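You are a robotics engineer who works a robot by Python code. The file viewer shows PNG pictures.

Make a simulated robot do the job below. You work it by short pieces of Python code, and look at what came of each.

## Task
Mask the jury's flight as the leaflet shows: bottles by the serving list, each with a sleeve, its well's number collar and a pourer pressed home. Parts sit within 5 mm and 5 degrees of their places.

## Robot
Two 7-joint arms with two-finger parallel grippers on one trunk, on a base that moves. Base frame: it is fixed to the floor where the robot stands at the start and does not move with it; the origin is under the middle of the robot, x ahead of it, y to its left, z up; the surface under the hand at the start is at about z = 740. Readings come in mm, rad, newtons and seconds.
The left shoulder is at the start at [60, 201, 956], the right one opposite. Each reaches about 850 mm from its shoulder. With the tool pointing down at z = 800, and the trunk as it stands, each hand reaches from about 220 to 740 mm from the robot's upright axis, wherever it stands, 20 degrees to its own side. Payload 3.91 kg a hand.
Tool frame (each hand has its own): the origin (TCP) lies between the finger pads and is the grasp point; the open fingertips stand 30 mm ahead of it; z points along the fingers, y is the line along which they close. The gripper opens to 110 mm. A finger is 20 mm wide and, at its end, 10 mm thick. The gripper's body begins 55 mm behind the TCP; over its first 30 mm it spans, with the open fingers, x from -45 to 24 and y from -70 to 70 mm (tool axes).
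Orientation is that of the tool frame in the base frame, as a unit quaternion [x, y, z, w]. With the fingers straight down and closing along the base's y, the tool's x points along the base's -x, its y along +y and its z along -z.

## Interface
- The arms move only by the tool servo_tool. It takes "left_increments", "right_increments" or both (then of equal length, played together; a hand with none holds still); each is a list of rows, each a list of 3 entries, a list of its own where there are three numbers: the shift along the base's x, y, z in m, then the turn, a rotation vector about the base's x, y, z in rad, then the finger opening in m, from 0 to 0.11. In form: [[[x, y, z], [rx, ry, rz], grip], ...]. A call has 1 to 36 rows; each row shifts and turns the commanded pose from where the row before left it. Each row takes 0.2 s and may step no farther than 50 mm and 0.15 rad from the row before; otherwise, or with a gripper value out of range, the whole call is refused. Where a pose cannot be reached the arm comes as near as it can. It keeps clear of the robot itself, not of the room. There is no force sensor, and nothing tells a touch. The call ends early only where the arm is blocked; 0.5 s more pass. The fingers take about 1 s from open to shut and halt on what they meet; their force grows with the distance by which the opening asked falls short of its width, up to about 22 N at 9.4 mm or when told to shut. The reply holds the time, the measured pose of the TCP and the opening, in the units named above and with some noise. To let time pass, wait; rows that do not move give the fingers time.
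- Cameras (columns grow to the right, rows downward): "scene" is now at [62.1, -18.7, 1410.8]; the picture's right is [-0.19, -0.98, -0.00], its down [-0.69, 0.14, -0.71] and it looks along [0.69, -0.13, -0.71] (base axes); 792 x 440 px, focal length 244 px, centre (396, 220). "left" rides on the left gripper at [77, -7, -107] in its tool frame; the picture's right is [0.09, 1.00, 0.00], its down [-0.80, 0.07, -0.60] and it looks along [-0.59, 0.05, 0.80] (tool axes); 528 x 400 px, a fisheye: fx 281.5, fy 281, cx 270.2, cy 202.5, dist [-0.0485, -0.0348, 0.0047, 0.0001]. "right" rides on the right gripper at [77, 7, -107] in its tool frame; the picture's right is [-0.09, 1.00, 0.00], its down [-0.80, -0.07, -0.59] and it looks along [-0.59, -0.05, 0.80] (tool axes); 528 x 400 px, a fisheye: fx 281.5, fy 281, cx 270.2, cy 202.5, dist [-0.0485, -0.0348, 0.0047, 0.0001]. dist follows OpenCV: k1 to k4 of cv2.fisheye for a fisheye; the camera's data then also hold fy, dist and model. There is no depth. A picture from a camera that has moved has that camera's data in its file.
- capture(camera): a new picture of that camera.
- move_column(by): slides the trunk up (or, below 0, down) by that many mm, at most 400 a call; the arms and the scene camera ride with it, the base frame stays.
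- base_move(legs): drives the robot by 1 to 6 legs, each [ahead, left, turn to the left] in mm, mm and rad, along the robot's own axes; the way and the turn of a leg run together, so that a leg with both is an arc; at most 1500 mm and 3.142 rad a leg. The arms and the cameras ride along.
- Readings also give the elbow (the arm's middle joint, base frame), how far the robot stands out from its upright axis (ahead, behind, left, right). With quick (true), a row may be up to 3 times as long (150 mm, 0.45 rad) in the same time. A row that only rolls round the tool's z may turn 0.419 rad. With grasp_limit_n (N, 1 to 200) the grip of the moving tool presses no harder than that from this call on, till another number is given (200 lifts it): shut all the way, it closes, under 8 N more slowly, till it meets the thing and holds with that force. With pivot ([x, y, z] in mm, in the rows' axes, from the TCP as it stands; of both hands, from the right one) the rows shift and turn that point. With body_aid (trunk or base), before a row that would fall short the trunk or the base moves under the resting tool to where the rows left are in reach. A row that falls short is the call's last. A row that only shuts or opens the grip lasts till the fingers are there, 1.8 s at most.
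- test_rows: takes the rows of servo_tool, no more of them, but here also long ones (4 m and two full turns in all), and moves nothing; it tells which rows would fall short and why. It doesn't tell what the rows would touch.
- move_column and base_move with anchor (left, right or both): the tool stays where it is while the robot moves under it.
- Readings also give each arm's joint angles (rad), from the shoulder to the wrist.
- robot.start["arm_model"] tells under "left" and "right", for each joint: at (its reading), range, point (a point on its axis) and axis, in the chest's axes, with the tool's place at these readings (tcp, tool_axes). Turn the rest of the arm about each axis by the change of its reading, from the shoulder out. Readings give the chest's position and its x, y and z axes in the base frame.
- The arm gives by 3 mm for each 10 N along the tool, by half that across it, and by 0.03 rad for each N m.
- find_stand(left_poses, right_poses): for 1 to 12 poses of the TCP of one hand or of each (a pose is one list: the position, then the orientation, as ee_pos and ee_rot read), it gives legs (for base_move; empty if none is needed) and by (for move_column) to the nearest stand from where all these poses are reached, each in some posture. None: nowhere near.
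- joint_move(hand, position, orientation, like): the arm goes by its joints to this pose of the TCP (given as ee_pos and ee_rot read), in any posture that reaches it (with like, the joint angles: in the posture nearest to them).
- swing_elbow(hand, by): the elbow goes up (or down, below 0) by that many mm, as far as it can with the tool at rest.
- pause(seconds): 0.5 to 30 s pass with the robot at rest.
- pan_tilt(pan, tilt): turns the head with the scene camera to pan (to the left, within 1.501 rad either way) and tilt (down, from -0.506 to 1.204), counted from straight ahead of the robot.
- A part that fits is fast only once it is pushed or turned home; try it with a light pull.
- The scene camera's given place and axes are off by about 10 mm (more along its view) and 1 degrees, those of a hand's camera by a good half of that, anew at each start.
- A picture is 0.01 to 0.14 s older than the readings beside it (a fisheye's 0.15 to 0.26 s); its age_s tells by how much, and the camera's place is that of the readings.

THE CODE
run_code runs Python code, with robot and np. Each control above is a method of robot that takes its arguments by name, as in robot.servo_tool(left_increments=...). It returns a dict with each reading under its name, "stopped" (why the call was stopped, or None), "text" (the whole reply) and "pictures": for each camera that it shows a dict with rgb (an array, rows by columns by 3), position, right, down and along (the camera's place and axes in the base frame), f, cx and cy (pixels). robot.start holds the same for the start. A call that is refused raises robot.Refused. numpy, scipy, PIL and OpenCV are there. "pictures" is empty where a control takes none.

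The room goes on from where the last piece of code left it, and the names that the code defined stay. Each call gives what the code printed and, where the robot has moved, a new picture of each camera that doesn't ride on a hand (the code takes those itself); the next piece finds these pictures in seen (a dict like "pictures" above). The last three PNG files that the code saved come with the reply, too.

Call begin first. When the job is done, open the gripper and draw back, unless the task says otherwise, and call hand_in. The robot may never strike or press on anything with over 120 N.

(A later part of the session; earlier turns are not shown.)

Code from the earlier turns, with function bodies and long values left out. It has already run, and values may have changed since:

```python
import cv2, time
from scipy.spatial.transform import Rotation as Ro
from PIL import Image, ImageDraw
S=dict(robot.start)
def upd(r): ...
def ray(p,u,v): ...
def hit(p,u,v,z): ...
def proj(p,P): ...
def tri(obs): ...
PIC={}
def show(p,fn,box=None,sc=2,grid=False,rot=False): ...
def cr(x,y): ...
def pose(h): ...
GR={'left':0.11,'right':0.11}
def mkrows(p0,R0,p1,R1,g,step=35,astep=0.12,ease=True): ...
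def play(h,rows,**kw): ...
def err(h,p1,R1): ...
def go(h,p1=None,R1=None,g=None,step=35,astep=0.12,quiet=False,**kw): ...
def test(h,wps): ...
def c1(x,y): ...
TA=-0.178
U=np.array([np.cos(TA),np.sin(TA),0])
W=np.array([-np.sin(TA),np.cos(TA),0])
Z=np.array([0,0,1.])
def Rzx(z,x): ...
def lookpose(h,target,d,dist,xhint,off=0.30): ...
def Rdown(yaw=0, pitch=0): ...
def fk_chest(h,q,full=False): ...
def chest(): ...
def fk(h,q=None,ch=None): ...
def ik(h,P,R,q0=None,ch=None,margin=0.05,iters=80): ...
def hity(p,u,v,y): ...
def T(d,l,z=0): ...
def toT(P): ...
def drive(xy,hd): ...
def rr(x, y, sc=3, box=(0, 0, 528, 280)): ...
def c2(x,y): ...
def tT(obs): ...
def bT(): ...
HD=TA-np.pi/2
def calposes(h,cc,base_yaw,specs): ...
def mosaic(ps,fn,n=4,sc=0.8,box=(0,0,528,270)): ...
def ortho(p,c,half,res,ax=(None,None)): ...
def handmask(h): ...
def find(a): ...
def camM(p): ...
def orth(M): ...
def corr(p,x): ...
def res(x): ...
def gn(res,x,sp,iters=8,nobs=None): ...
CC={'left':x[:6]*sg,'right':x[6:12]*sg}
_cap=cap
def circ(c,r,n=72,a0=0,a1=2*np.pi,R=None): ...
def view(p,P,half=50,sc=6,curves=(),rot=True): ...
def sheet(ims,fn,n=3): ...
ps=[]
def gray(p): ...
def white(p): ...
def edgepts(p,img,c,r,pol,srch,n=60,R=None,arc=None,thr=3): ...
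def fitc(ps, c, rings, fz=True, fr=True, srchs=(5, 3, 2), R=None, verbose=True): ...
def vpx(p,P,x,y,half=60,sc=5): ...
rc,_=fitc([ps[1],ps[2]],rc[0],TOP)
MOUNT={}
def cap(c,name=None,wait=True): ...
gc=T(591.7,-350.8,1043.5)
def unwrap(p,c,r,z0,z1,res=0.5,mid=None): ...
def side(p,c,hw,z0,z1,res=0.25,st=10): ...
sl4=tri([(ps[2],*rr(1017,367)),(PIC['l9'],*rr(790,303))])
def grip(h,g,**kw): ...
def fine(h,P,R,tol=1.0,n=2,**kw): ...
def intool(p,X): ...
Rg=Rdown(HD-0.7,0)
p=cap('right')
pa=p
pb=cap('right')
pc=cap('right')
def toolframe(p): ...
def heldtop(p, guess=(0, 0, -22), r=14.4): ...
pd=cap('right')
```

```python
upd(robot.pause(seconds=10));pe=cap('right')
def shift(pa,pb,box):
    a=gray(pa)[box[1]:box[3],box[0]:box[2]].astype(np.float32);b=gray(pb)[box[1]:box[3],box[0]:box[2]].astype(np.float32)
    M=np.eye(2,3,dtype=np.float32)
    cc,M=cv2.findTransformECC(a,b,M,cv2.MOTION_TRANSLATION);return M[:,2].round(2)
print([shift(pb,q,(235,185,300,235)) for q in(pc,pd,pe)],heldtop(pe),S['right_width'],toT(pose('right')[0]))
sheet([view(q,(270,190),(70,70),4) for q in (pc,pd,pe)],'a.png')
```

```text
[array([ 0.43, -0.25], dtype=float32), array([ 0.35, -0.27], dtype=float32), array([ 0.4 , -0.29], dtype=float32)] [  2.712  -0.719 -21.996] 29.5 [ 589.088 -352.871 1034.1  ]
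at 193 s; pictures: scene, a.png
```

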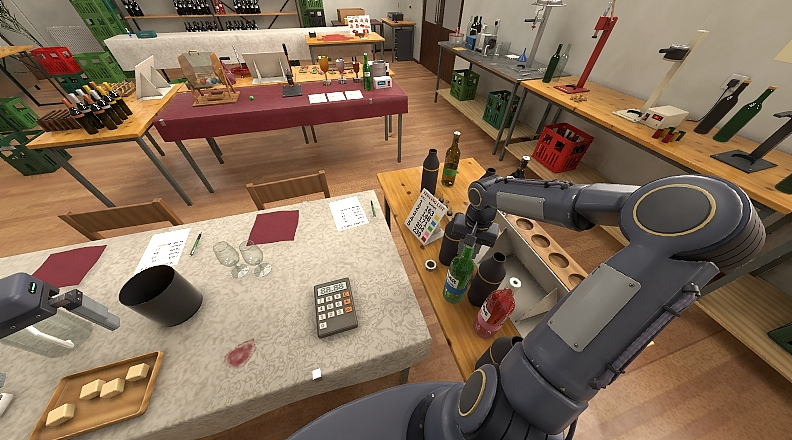

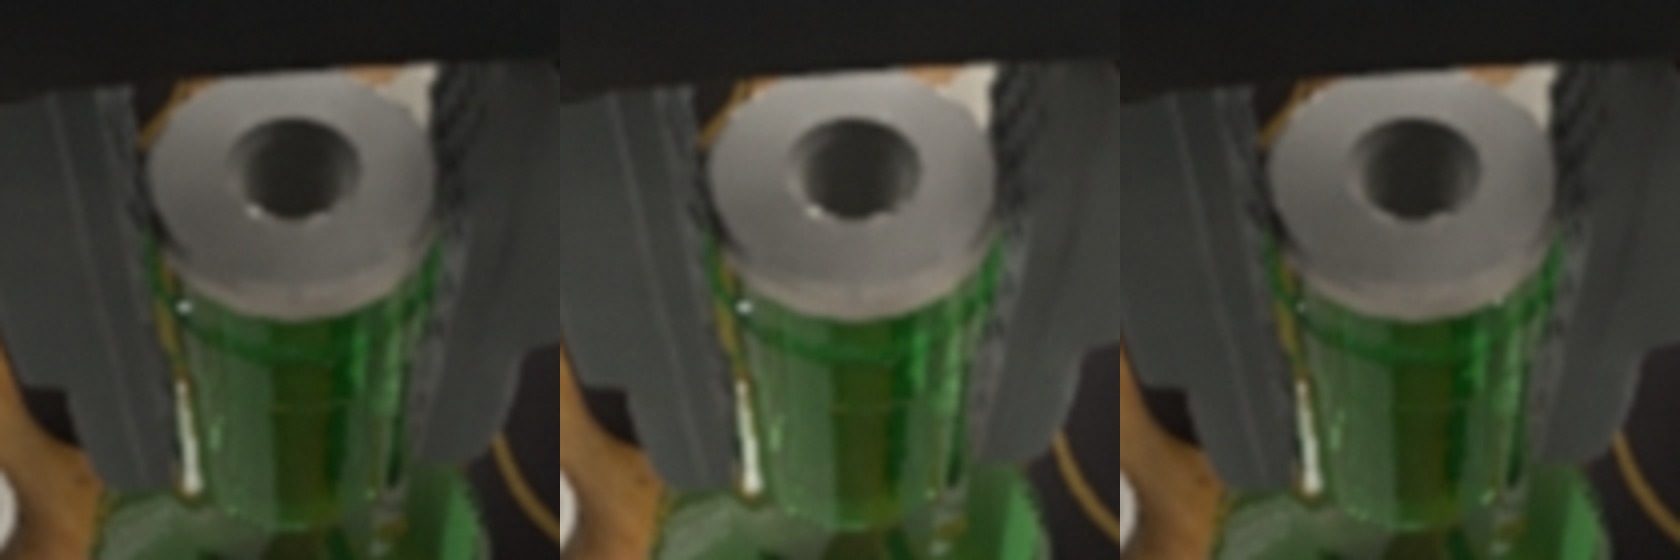

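```python
def hd(): return S['robot x, y, heading'][2]
def RB(a,l,z):
    x,y,h=S['robot x, y, heading'];return np.array([x+a*np.cos(h)-l*np.sin(h),y+a*np.sin(h)+l*np.cos(h),z])
def yawof(R):
    v=-R.apply([1,0,0]);return np.arctan2(v[1],v[0])
LAB={'green':np.radians(-169)-yawof(pb['R'])}   # label angle (0=front) = LAB + tool yaw
go('right',T(592,-351,1200),Rg,step=25);go('right',T(592,-351,1345),Rg,step=25)
go('right',RB(330,-330,1350),Rg,step=25)
pf=cap('right');print(shift(pb,pf,(235,185,300,235)),S['right_joint angles'])
go('left',RB(380,250,1250),Rdown(hd(),0))
drive(T(950,290),HD)
drive(T(440,290),HD)
pf=cap('right');print(shift(pb,pf,(235,185,300,235)))
upd(robot.pan_tilt(pan=0,tilt=0.9))
```

```text
right at [ 976.7 -130.1 1201.7] err [-1.2 -1.2 -1.7] [ 0.007 -0.002 -0.001] w 29.5 t 195.0
right at [ 976.3 -131.3 1345.4] err [-0.8  0.  -0.4] [0.002 0.005 0.001] w 29.5 t 196.8
right at [1022.1  -46.8 1348.7] err [-0.9  1.4  1.3] [0.    0.    0.003] w 29.5 t 198.2
[ 0.71 -1.01] [0.74, -0.112, 0.703, 1.321, -0.291, 1.88, 0.572]
left at [1581.3 -194.7 1250.8] err [ 1.9 -2.8 -0.8] [ 0.003  0.005 -0.007] w 110.0 t 200.4
base [1443.1, 429.1, -1.735] T [952.993 283.315] t 202.7
base [947.1, 528.3, -1.752] T [447.266 293.125] t 205.8
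[ 0.96 -1.46]
at 208 s; pictures: scene
```

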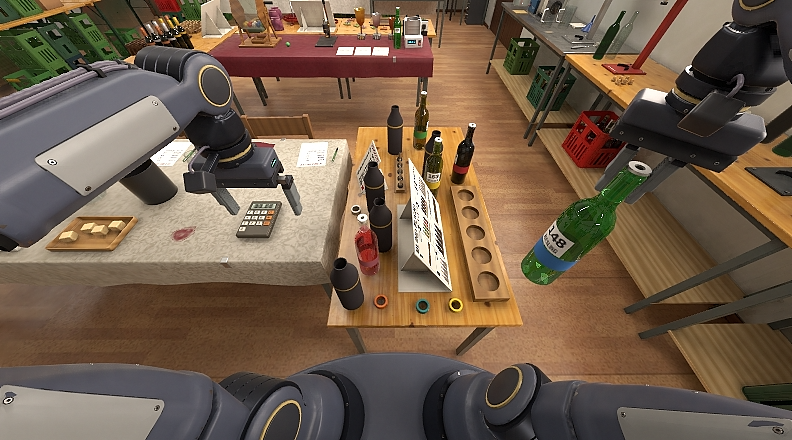

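```python
TOP=[dict(r=14.3,pol=-1,fn=white,arc=(-1,0.2),thr=20),dict(r=5.15,pol=1,fn=white,thr=15)]
def findtop(p,guess,z=1044):
    # nearest bright round blob to the guess
    im,G,uv=ortho(p,[guess[0],guess[1],z],45,0.5);w=im.min(2).astype(np.float32)
    yy,xx=np.mgrid[-40:41,-40:41];r=np.hypot(xx,yy)*.5
    k=((r>6.5)&(r<13.5)).astype(np.float32);k/=k.sum();k2=((r<4)).astype(np.float32);k2/=k2.sum();k3=((r>16)&(r<19)).astype(np.float32);k3/=k3.sum()
    sc=cv2.filter2D(w,-1,k-.4*k2-.6*k3,borderType=cv2.BORDER_REPLICATE);i,j=np.unravel_index(sc.argmax(),sc.shape)
    return fitc([p],G[i,j],TOP,fz=False,fr=False,srchs=(4,2))[0]
def over_bottle(h,guess,R):
    c=np.array([guess[0],guess[1],1044.]);est=[];pp=[]
    for dz in (90,45):
        go(h,c+[0,0,dz],R,g=0.07,quiet=True);p=cap(h);c=findtop(p,c);est.append(c);pp.append(p)
    sheet([view(p,c,60,4,[circ(c,14.3,24),circ(c,5.2,12)]) for p,c in zip(pp,est)],'a.png')
    return c
Rr=Rdown(HD-0.95,0)
go('left',T(535,-215,1200),Rr,quiet=True)
rc=over_bottle('left',rc,Rr)
r=test('left',[(rc+[0,0,-22],Rr),(rc+[0,0,305],Rr)])
```

```text
T [ 535.8 -215.2 1044. ] r [14.3   5.15] n 97 med 0.39 inl 0.74
T [ 537.  -215.1 1044. ] r [14.3   5.15] n 80 med 0.29 inl 0.79
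every row is in reach
at 213 s; pictures: scene, a.png
```

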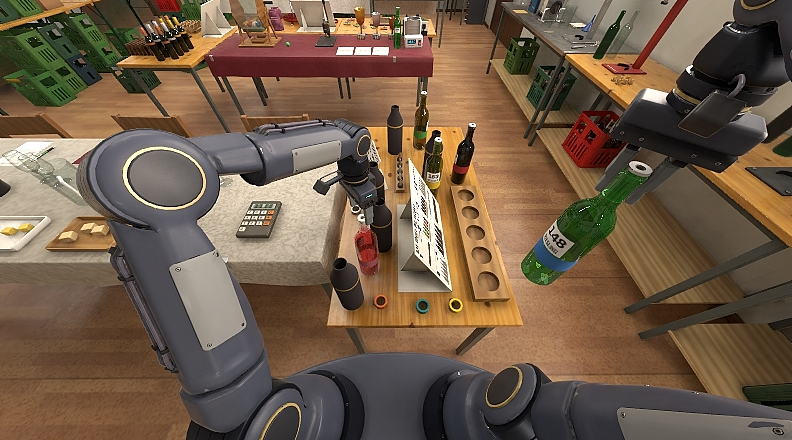

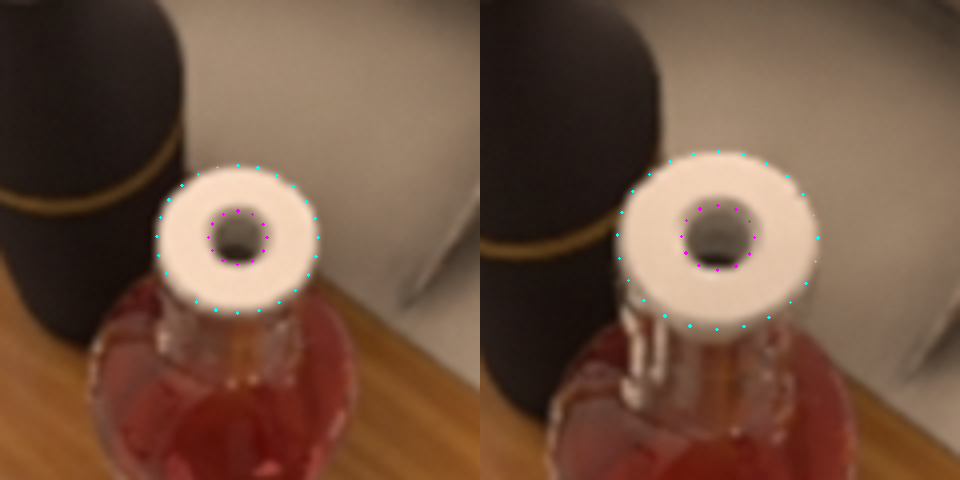

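```python
HELD={}
def take_bottle(h,c,R):
    go(h,c+[0,0,-22],R,g=0.06,step=15,quiet=True);fine(h,c+[0,0,-22],R,tol=1.8,n=1)
    pa=cap(h);w=grip(h,0.0);pb=cap(h)
    go(h,pose(h)[0]+[0,0,15],R,step=5);pc=cap(h);HELD[h]=pb
    print('w',w,'slip px',shift(pb,pc,(235,185,300,235)),'grasp z',pb['P'][2])
    sheet([view(q,(270,150),(130,110),2.3) for q in (pa,pb,pc)],'a.png')
HELD['right']=pb
take_bottle('left',rc,Rr)
LAB['rose']=np.radians(160)-yawof(HELD['left']['R'])
```

```text
left T [ 536.  -214.9 1022. ] err [ 1.  -0.4 -0. ] [-0.     0.002 -0.003] w 60.1
left at [ 945.3   14.1 1037.7] err [-1.  -1.9 -0.9] [ 0.    -0.002 -0.003] w 28.7 t 217.7
w 28.7 slip px [0.05 0.01] grasp z 1021.3237378787178
at 218 s; pictures: scene, a.png
```

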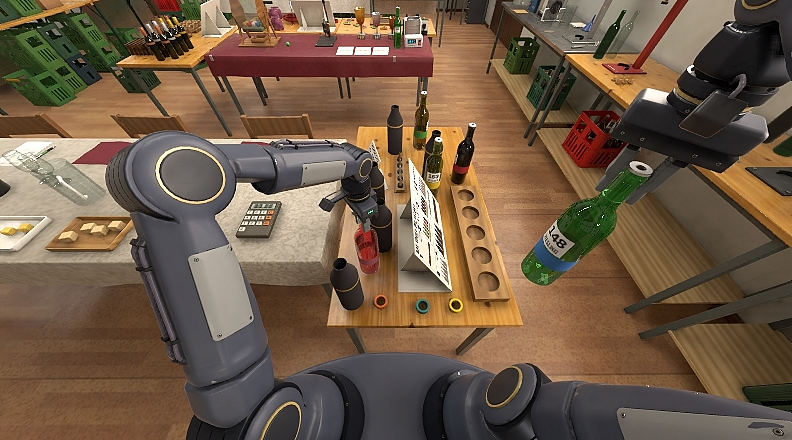

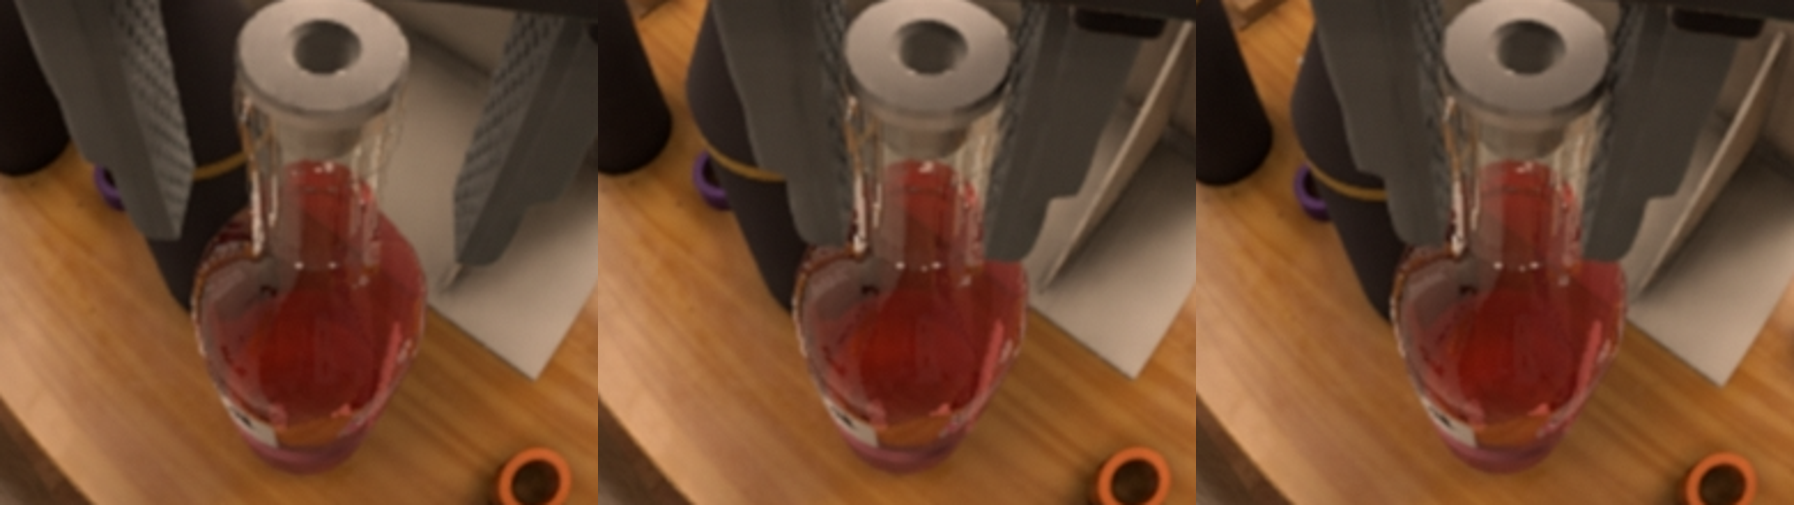

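```python
go('left',rc+[0,0,160],Rr,step=25,quiet=True);go('left',rc+[0,0,305],Rr,step=25,quiet=True)
go('left',RB(330,250,1350),Rdown(hd()-0.3,0),step=25,astep=0.08)
def slip(h):
    p=cap(h);print(h,'w',S[h+'_width'],'top shift',shift(HELD[h],p,(235,185,300,235)),'body shift',shift(HELD[h],p,(245,50,290,110)));return p
drive(T(440,480),HD)
drive(T(-430,480),HD)
slip('left');slip('right')
drive(T(-430,480),TA)
drive(T(-430,-300),TA)
drive(T(-260,-300),TA)
pl=slip('left');pr=slip('right')
show(pl,'a.png',(0,0,528,280),3,rot=True);show(pr,'b.png',(0,0,528,280),3,rot=True)
```

```text
left at [1138.1  158.2 1349.8] err [-1.2 -0.3  0.2] [-0.001 -0.003 -0.002] w 0.0 t 225.3
base [967.9, 715.8, -1.753] T [434.538 481.345] t 227.2
base [105.0, 871.3, -1.758] T [-442.261  481.602] t 231.7
Traceback (most recent call last):
  File "code40", line 8, in <module>
    slip('left');slip('right')
    ~~~~^^^^^^^^
  File "code40", line 5, in slip
    p=cap(h);print(h,'w',S[h+'_width'],'top shift',shift(HELD[h],p,(235,185,300,235)),'body shift',shift(HELD[h],p,(245,50,290,110)));return p
                                                   ~~~~~^^^^^^^^^^^^^^^^^^^^^^^^^^^^^
  File "code36", line 6, in shift
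    cc,M=cv2.findTransformECC(a,b,M,cv2.MOTION_TRANSLATION);return M[:,2].round(2)
         ~~~~~~~~~~~~~~~~~~~~^^^^^^^^^^^^^^^^^^^^^^^^^^^^^^
cv2.error: OpenCV(4.12.0) /io/opencv/modules/video/src/ecc.cpp:589: error: (-7:Iterations do not converge) The algorithm stopped before its convergence. The correlation is going to be minimized. Images may be uncorrelated or non-overlapped in function 'findTransformECC'
at 232 s; pictures: scene
```

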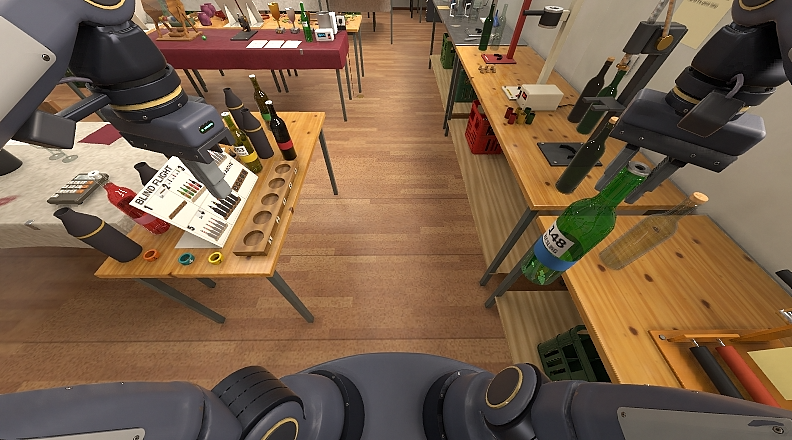

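```python
p=seen['scene'];p['cam']='scene'
show(p,'a.png',(30,110,300,290),6,grid=20)
pr=cap('right');print(S['right_width'],shift(HELD['right'],pr,(235,185,300,235)))
sheet([view(q,(270,150),(130,110),2.3) for q in (HELD['right'],pr)],'b.png')
print(proj(p,rc))
```

```text
29.5 [ 1.23 -0.72]
[100.96  171.354]
at 233 s; pictures: scene, a.png, b.png
```

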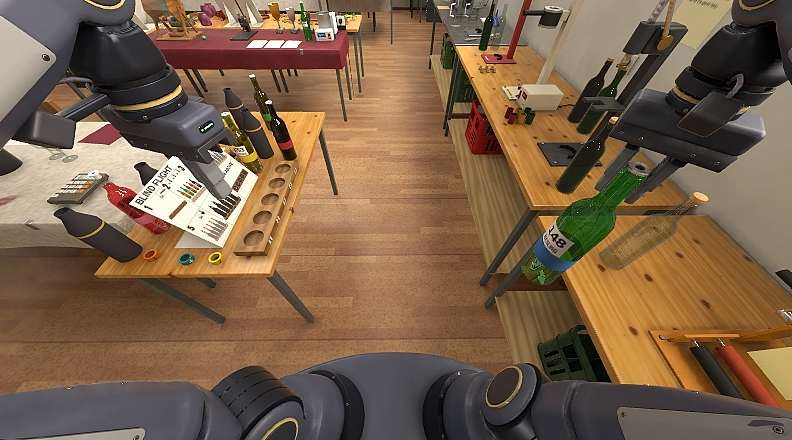

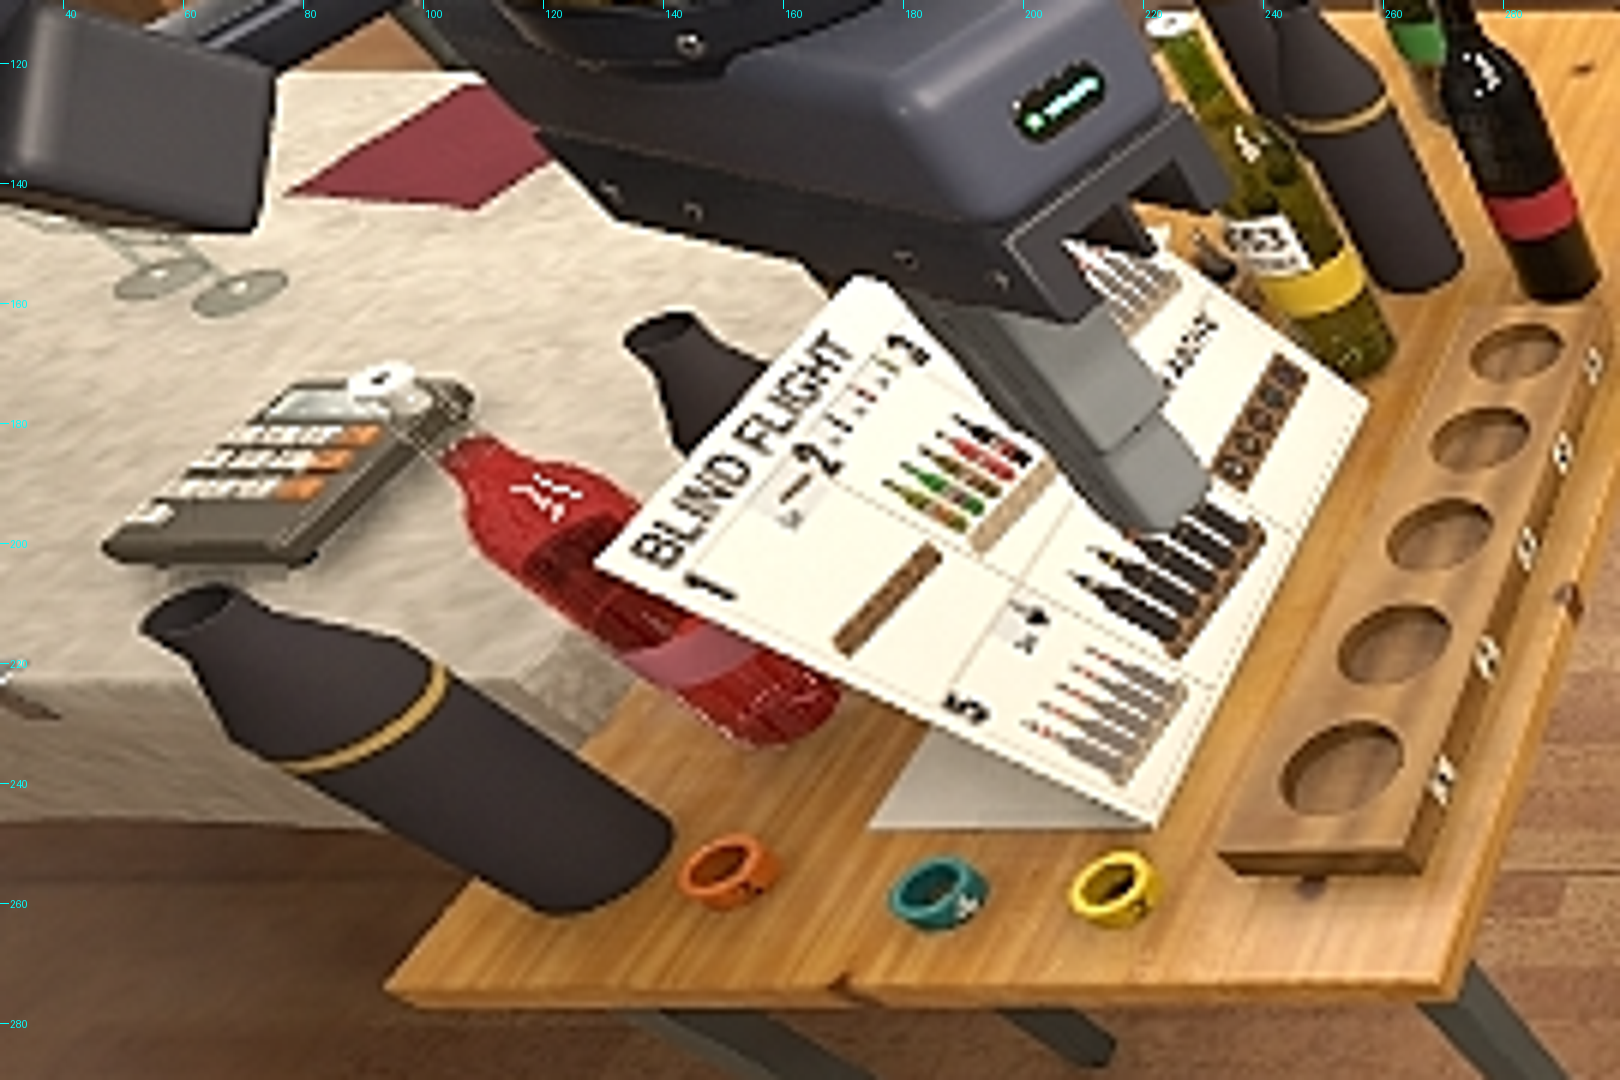

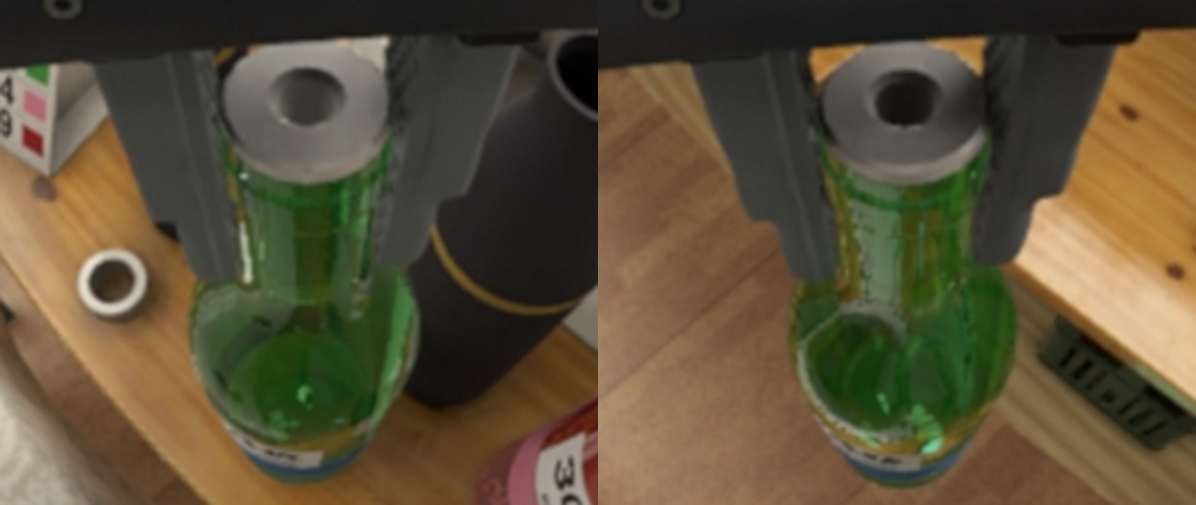

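```python
def shift(pa,pb,box):
    a=gray(pa)[box[1]:box[3],box[0]:box[2]].astype(np.float32);b=gray(pb)[box[1]:box[3],box[0]:box[2]].astype(np.float32)
    try: return cv2.findTransformECC(a,b,np.eye(2,3,dtype=np.float32),cv2.MOTION_TRANSLATION)[1][:,2].round(2)
    except Exception: return None
grip('left',0.11)
drive(T(200,480),HD)
slip('right')
drive(T(200,275),HD)
slip('right')
```

```text
base [731.9, 761.0, -1.748] T [194.264 484.045] t 238.1
right w 29.5 top shift [ 0.59 -1.5 ] body shift [ 0.57 -0.9 ]
base [702.6, 559.0, -1.749] T [201.193 280.048] t 240.8
right w 29.5 top shift [ 0.52 -1.49] body shift [ 0.86 -1.  ]
at 241 s; pictures: scene
```

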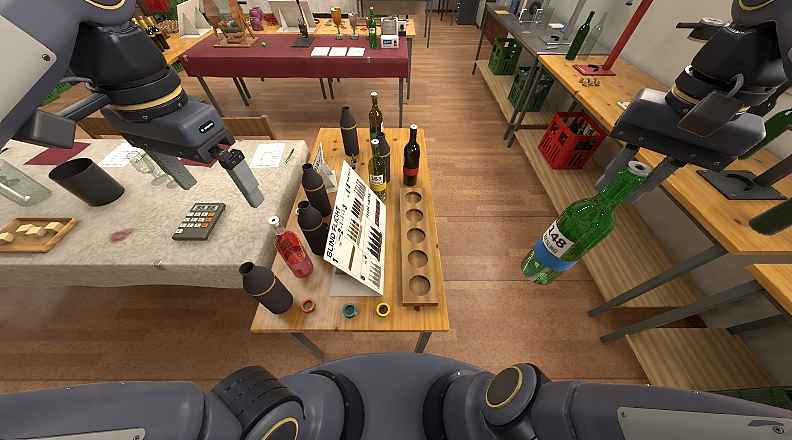

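```python
rk=[]
go('left',T(170,-150,1200),Rdown(HD-0.3,0),quiet=True)
for P,yaw,pit in [((110,-170,930),0.0,0),((110,-290,900),-0.3,0.1),((110,-390,960),-0.4,0.25),((110,-230,870),-1.2,0)]:
    r=test('left',[(T(*P),Rdown(HD+yaw,pit))])
    if 'every row' not in r['text']: continue
    go('left',T(*P),Rdown(HD+yaw,pit),quiet=True);rk.append(cap('left'))
sheet([Image.fromarray(p['rgb']).crop((0,0,528,270)).rotate(180).resize((924,472),Image.BICUBIC) for p in rk],'a.png',2)
sheet([Image.fromarray(ortho(p,T(100,-350,770),(300,90),0.5)[0]) for p in rk],'b.png',1)
```

```text
every row is in reach
left at [534.8 128.4 931.7] err [-1.6  3.8 -1.7] [ 0.002  0.001 -0.001] w 110.1 t 246.7
every row is in reach
every row is in reach
every row is in reach
at 253 s; pictures: scene, a.png, b.png
```

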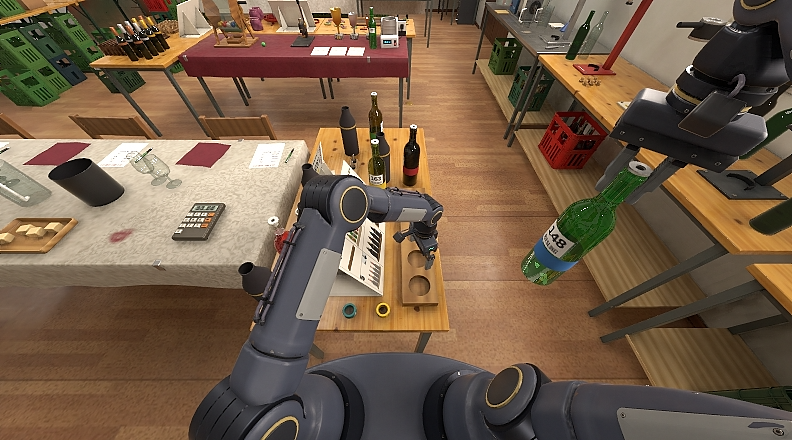

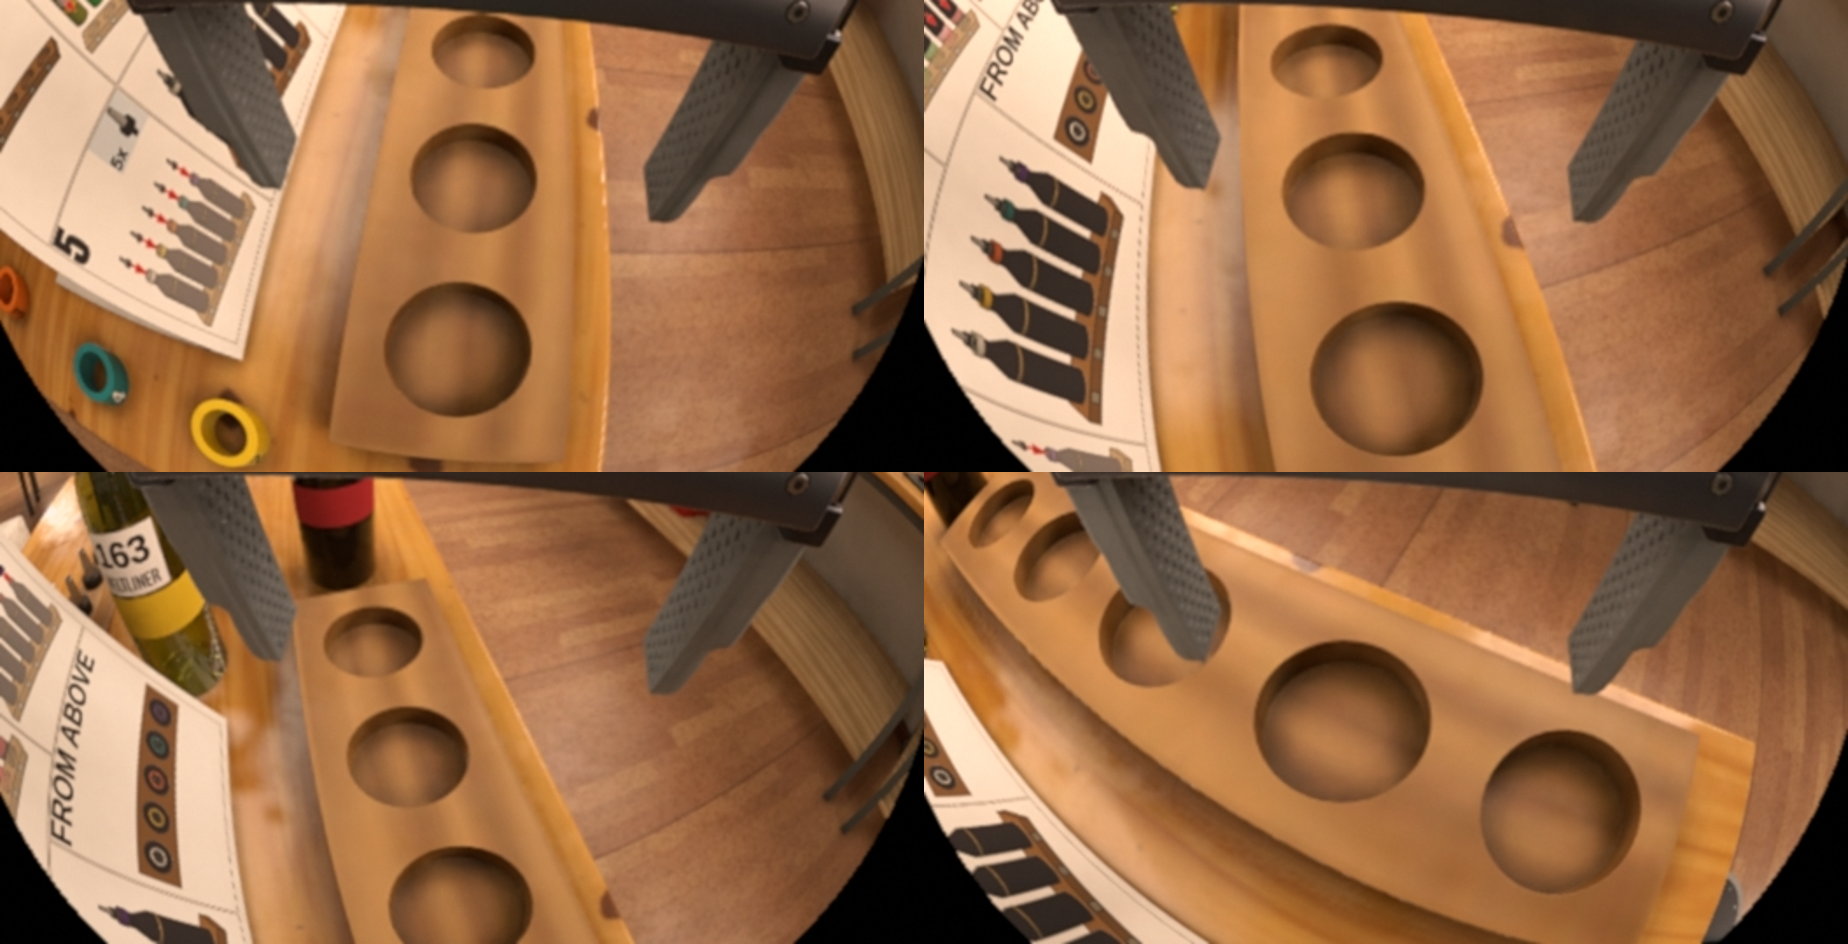

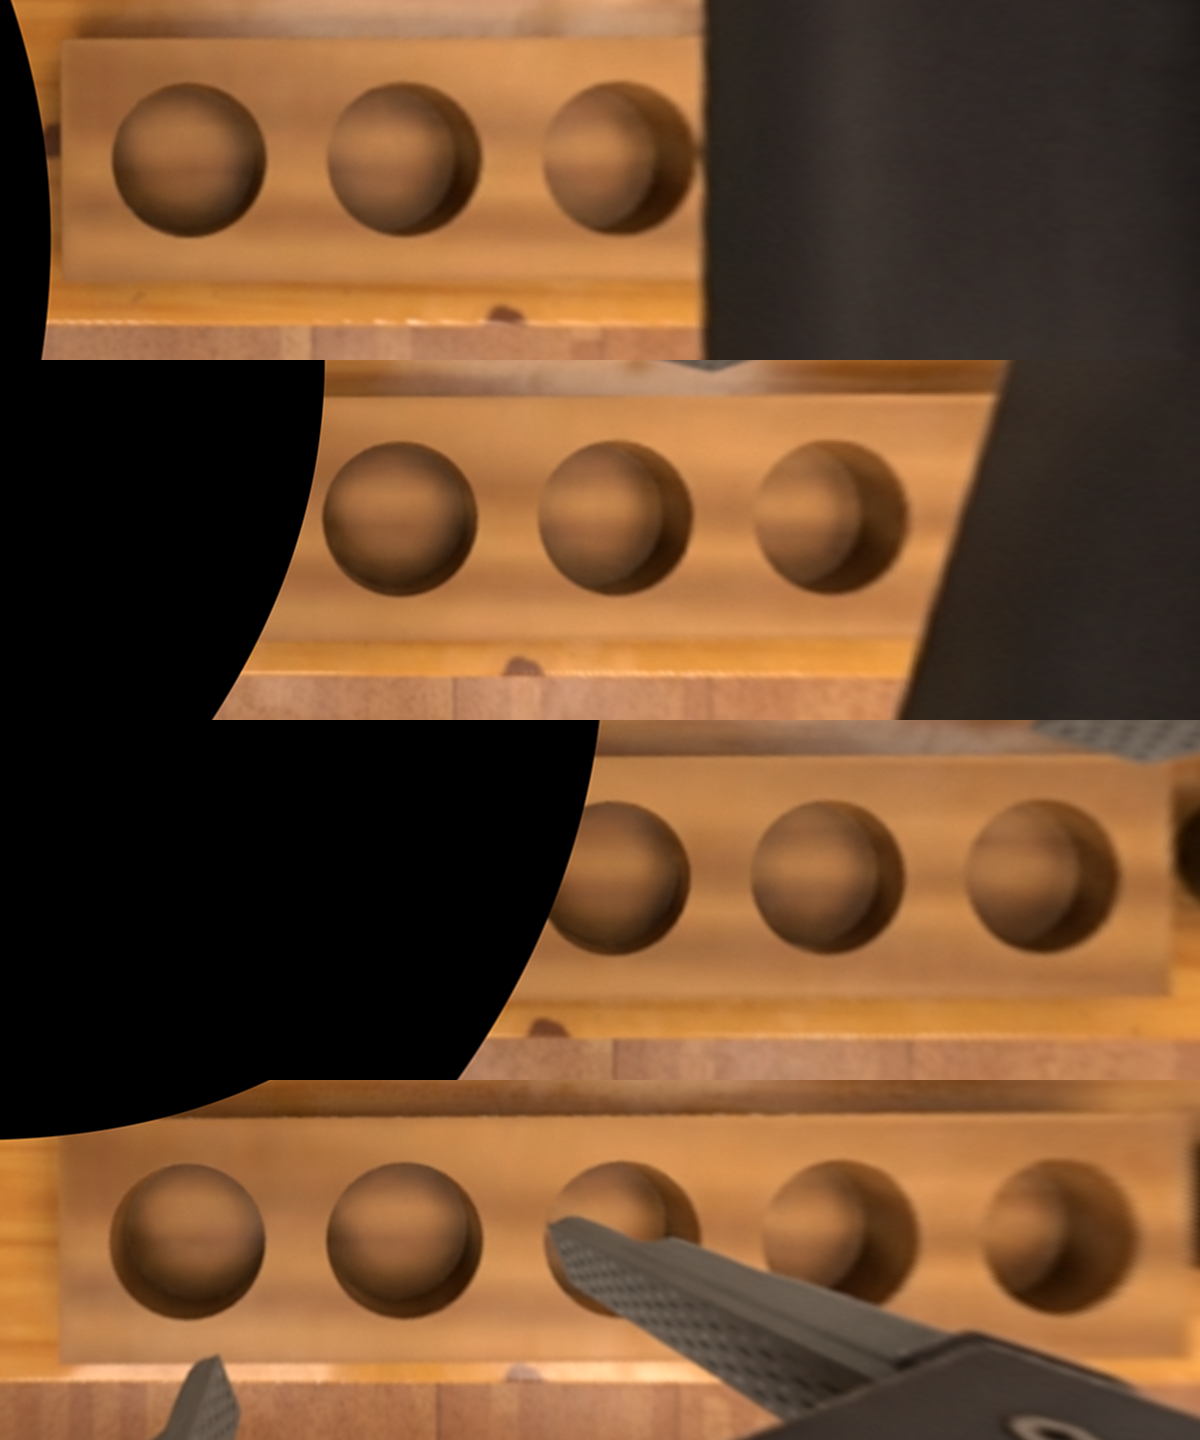

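```python
WR=[dict(r=38,pol=1,thr=5)]
wg=[T(110.5,-144-106*i,773) for i in range(5)]
vis=[[0,3],[0,1,3],[0,1,2],[1,2],[2]]
WL=[]
for i in range(5):
    c,r_=fitc([rk[k] for k in vis[i]],wg[i],WR,fz=i<4,srchs=(8,4,2));WL.append(c)
zt=np.mean([c[2] for c in WL[:4]]);print(zt)
WL=[fitc([rk[k] for k in vis[i]],np.r_[WL[i][:2],zt],WR,fz=False,srchs=(4,2))[0] for i in range(5)]
sheet([view(rk[0],WL[2],50,6,[circ(WL[2],38,60)]+[circ(WL[2]-[0,0,d],38,60) for d in(16,20,24)]),view(rk[1],WL[3],50,6,[circ(WL[3],38,60)]+[circ(WL[3]-[0,0,d],38,60) for d in(16,20,24)]),view(rk[2],WL[4],50,6,[circ(WL[4],38,60)]+[circ(WL[4]-[0,0,d],38,60) for d in(16,20,24)])],'a.png')
```

```text
T [ 110.  -144.1  772.2] r [38.44] n 122 med 0.21 inl 1.0
T [ 110.9 -249.2  774.3] r [38.03] n 166 med 0.26 inl 0.81
T [ 111.4 -355.6  773.1] r [38.17] n 160 med 0.13 inl 0.98
T [ 111.9 -461.8  773.1] r [38.12] n 119 med 0.06 inl 1.0
T [ 112.4 -568.   773. ] r [38.02] n 62 med 0.05 inl 1.0
773.1616421545449
T [ 110.2 -144.2  773.2] r [38.3] n 122 med 0.21 inl 0.98
T [ 110.7 -249.7  773.2] r [38.18] n 173 med 0.35 inl 0.72
T [ 111.4 -355.5  773.2] r [38.16] n 160 med 0.13 inl 0.98
T [ 111.9 -461.7  773.2] r [38.11] n 119 med 0.06 inl 1.0
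T [ 112.4 -567.9  773.2] r [38.] n 62 med 0.05 inl 1.0
at 253 s; pictures: a.png
```

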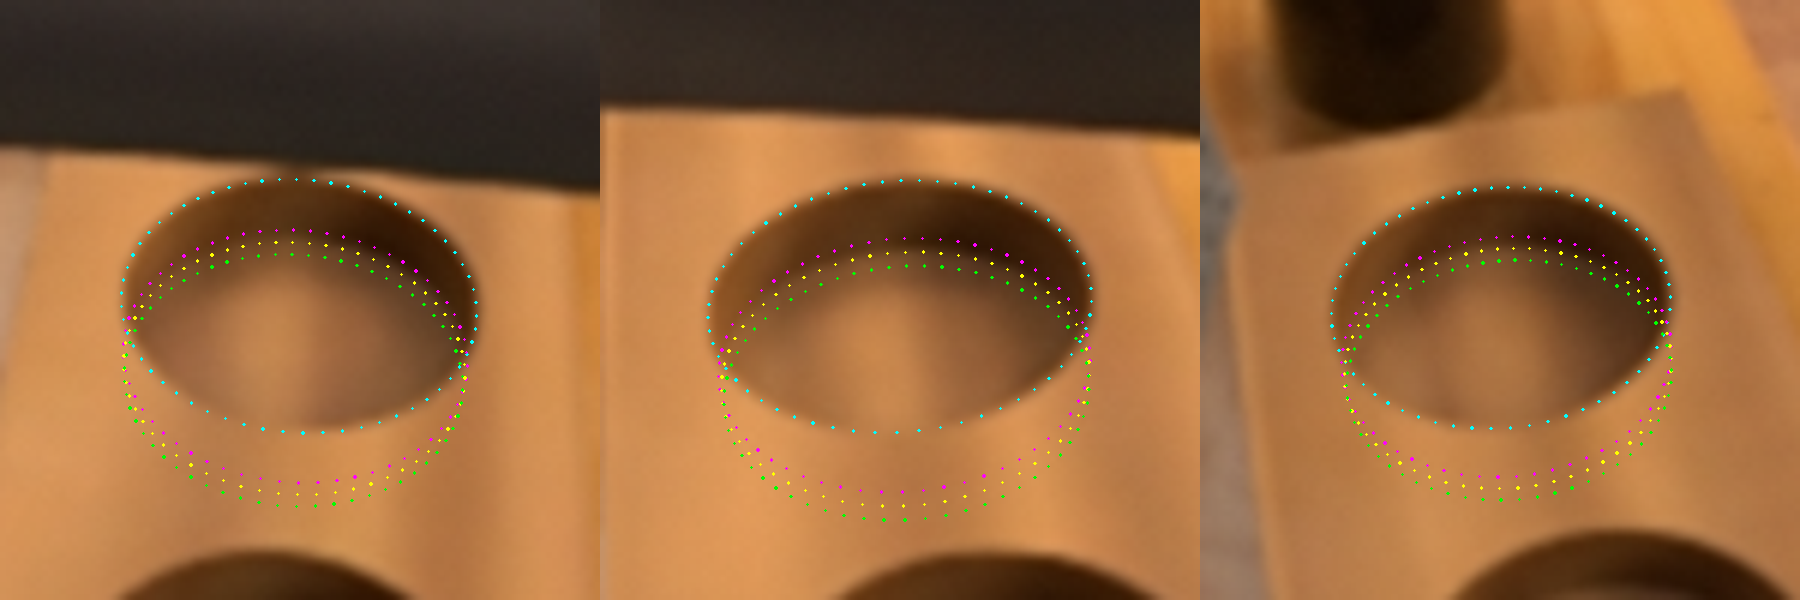

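```python
WL=[T(110.2+0.55*i,-143.8-106*i,773.2) for i in range(5)]
def soft(h,p1=None,R1=None,vmax=16,acc=3,wmax=0.06,quiet=False,**kw):
    p0,R0=pose(h)
    if p1 is None:p1=p0
    if R1 is None:R1=R0
    dp=np.asarray(p1,float)-p0;dr=(R1*R0.inv()).as_rotvec();L=max(np.linalg.norm(dp),np.linalg.norm(dr)*vmax/wmax)
    nseg=int(np.ceil(L/(vmax*(36-vmax/acc)*0.95))) or 1;rows=[];L/=nseg
    for n in range(1,37):
        w=np.minimum(vmax,acc*np.minimum(np.arange(1,n+1),np.arange(n,0,-1))-acc/2)
        if w.sum()>=L:break
    w=w/w.sum()/nseg
    for s_ in range(nseg):
        r=play(h,[[(dp*k/1000).tolist(),(dr*k).tolist(),GR[h]] for k in w],**kw)
        if r['stopped']:break
    e,a=err(h,p1,R1)
    if not quiet or np.linalg.norm(e)>4: print(h,'T',np.round(toT(pose(h)[0]),1),'err',np.round(e,1),np.round(a,3),'w',S[h+'_width'],'t',S['clock'])
    return r
def campose(h,camp,tgt,xh=-Z):
    d=tgt-camp;return lookpose(h,tgt,d,np.linalg.norm(d),xh)
p1,R1=campose('left',T(215,-20,930),T(111,-250,810))
print(toT(p1))
r=test('left',[(T(150,-150,1000),Rdown(HD-0.5,0.3)),(p1,R1)])
Rp=Rdown(-LAB['green'],0);print(-LAB['green']-HD)
Rh=Rdown(HD+0.8,0)
r2=test('right',[(T(111,-250,1200),Rh),(T(111,-250,1090),Rp),(T(111,-250,1030),Rp)])
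```

```text
[ 167.455 -142.137  914.219]
every row is in reach
2.2499011839457905
right hand would fall short: row 2, 3 (row 2: the arm would meet the other arm; short by 80.0 mm and 1.047 rad; the last pose is in reach with the trunk moved by -150.0 mm; with body_aid the robot looks for a place from which the rows are in reach)
at 253 s; pictures: scene
```

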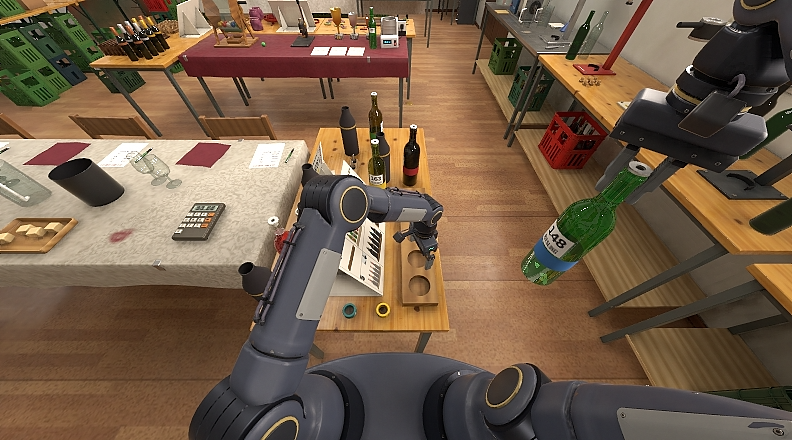

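```python
p1,R1=campose('left',T(225,10,935),T(111,-250,810))
go('left',T(150,-150,1000),Rdown(HD-0.5,0.3),quiet=True);print(toT(fk('left')[2]))
go('left',p1,R1);print(toT(fk('left')[2]))
r2=test('right',[(T(111,-250,1200),Rh),(T(111,-250,1090),Rp),(T(111,-250,1030),Rp)])
```

```text
[[ 346.874  216.194  984.885]
 [ 401.978  216.123 1136.056]
 [ 383.274  165.98  1222.224]
 [ 339.677   48.901 1423.139]
 [ 289.332    2.583 1350.507]
 [ 182.223  -95.93  1196.08 ]
 [ 172.17  -113.98  1129.197]]
left at [610.  176.1 923.5] err [ 0.9  0.  -0.5] [0.006 0.002 0.002] w 110.1 t 257.7
[[ 346.548  216.567  984.567]
 [ 401.593  216.552 1135.761]
 [ 316.399  200.861 1188.533]
 [ 117.684  164.139 1311.578]
 [ 156.424  121.189 1230.275]
 [ 238.759   29.82  1057.363]
 [ 217.607  -18.958 1011.825]]
every row is in reach
at 258 s; pictures: scene
```

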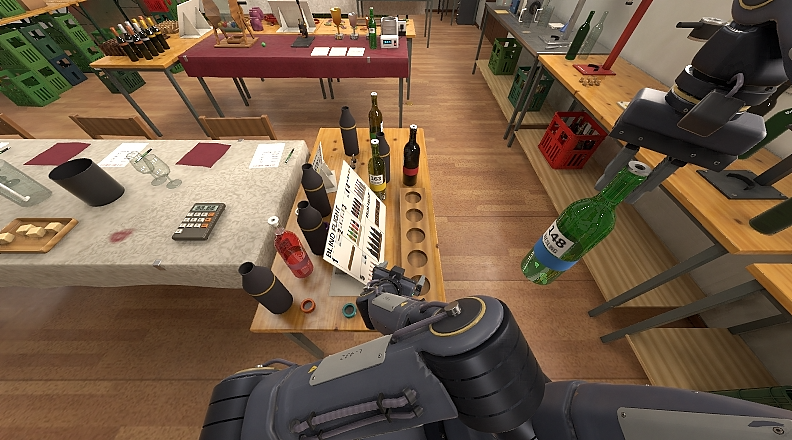

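```python
soft('right',T(40,-260,1200),Rdown(HD+0.3,0))
if S['right_width']>25:
    soft('right',T(111,-250,1090),Rdown(HD+1.0,0));slip('right')
    soft('right',T(111,-250,1066),Rp,wmax=0.08);pr=slip('right')
pl=cap('left')
show(pl,'a.png',(100,0,440,250),4,rot=True);show(pr,'b.png',(100,0,440,250),4,rot=True)
print(S['right_joint angles'])
```

```text
right T [  41.6 -257.9 1199.3] err [-2.  -1.8  0.7] [-0.003  0.003  0.002] w 29.5 t 263.6
right T [ 112.5 -250.8 1090.5] err [-1.3  1.1 -0.5] [-0.    -0.006 -0.002] w 29.5 t 267.5
right w 29.5 top shift [-0.27 -4.75] body shift [-1.13 -1.57]
right T [ 109.9 -249.  1067.1] err [ 0.9 -1.2 -1.1] [-0.     0.002  0.006] w 29.5 t 272.4
right w 29.5 top shift [ 3.92 -5.55] body shift [-0.58 -1.11]
[0.276, 0.995, 1.084, 1.403, -1.108, 1.543, -1.339]
at 273 s; pictures: scene, a.png, b.png
```

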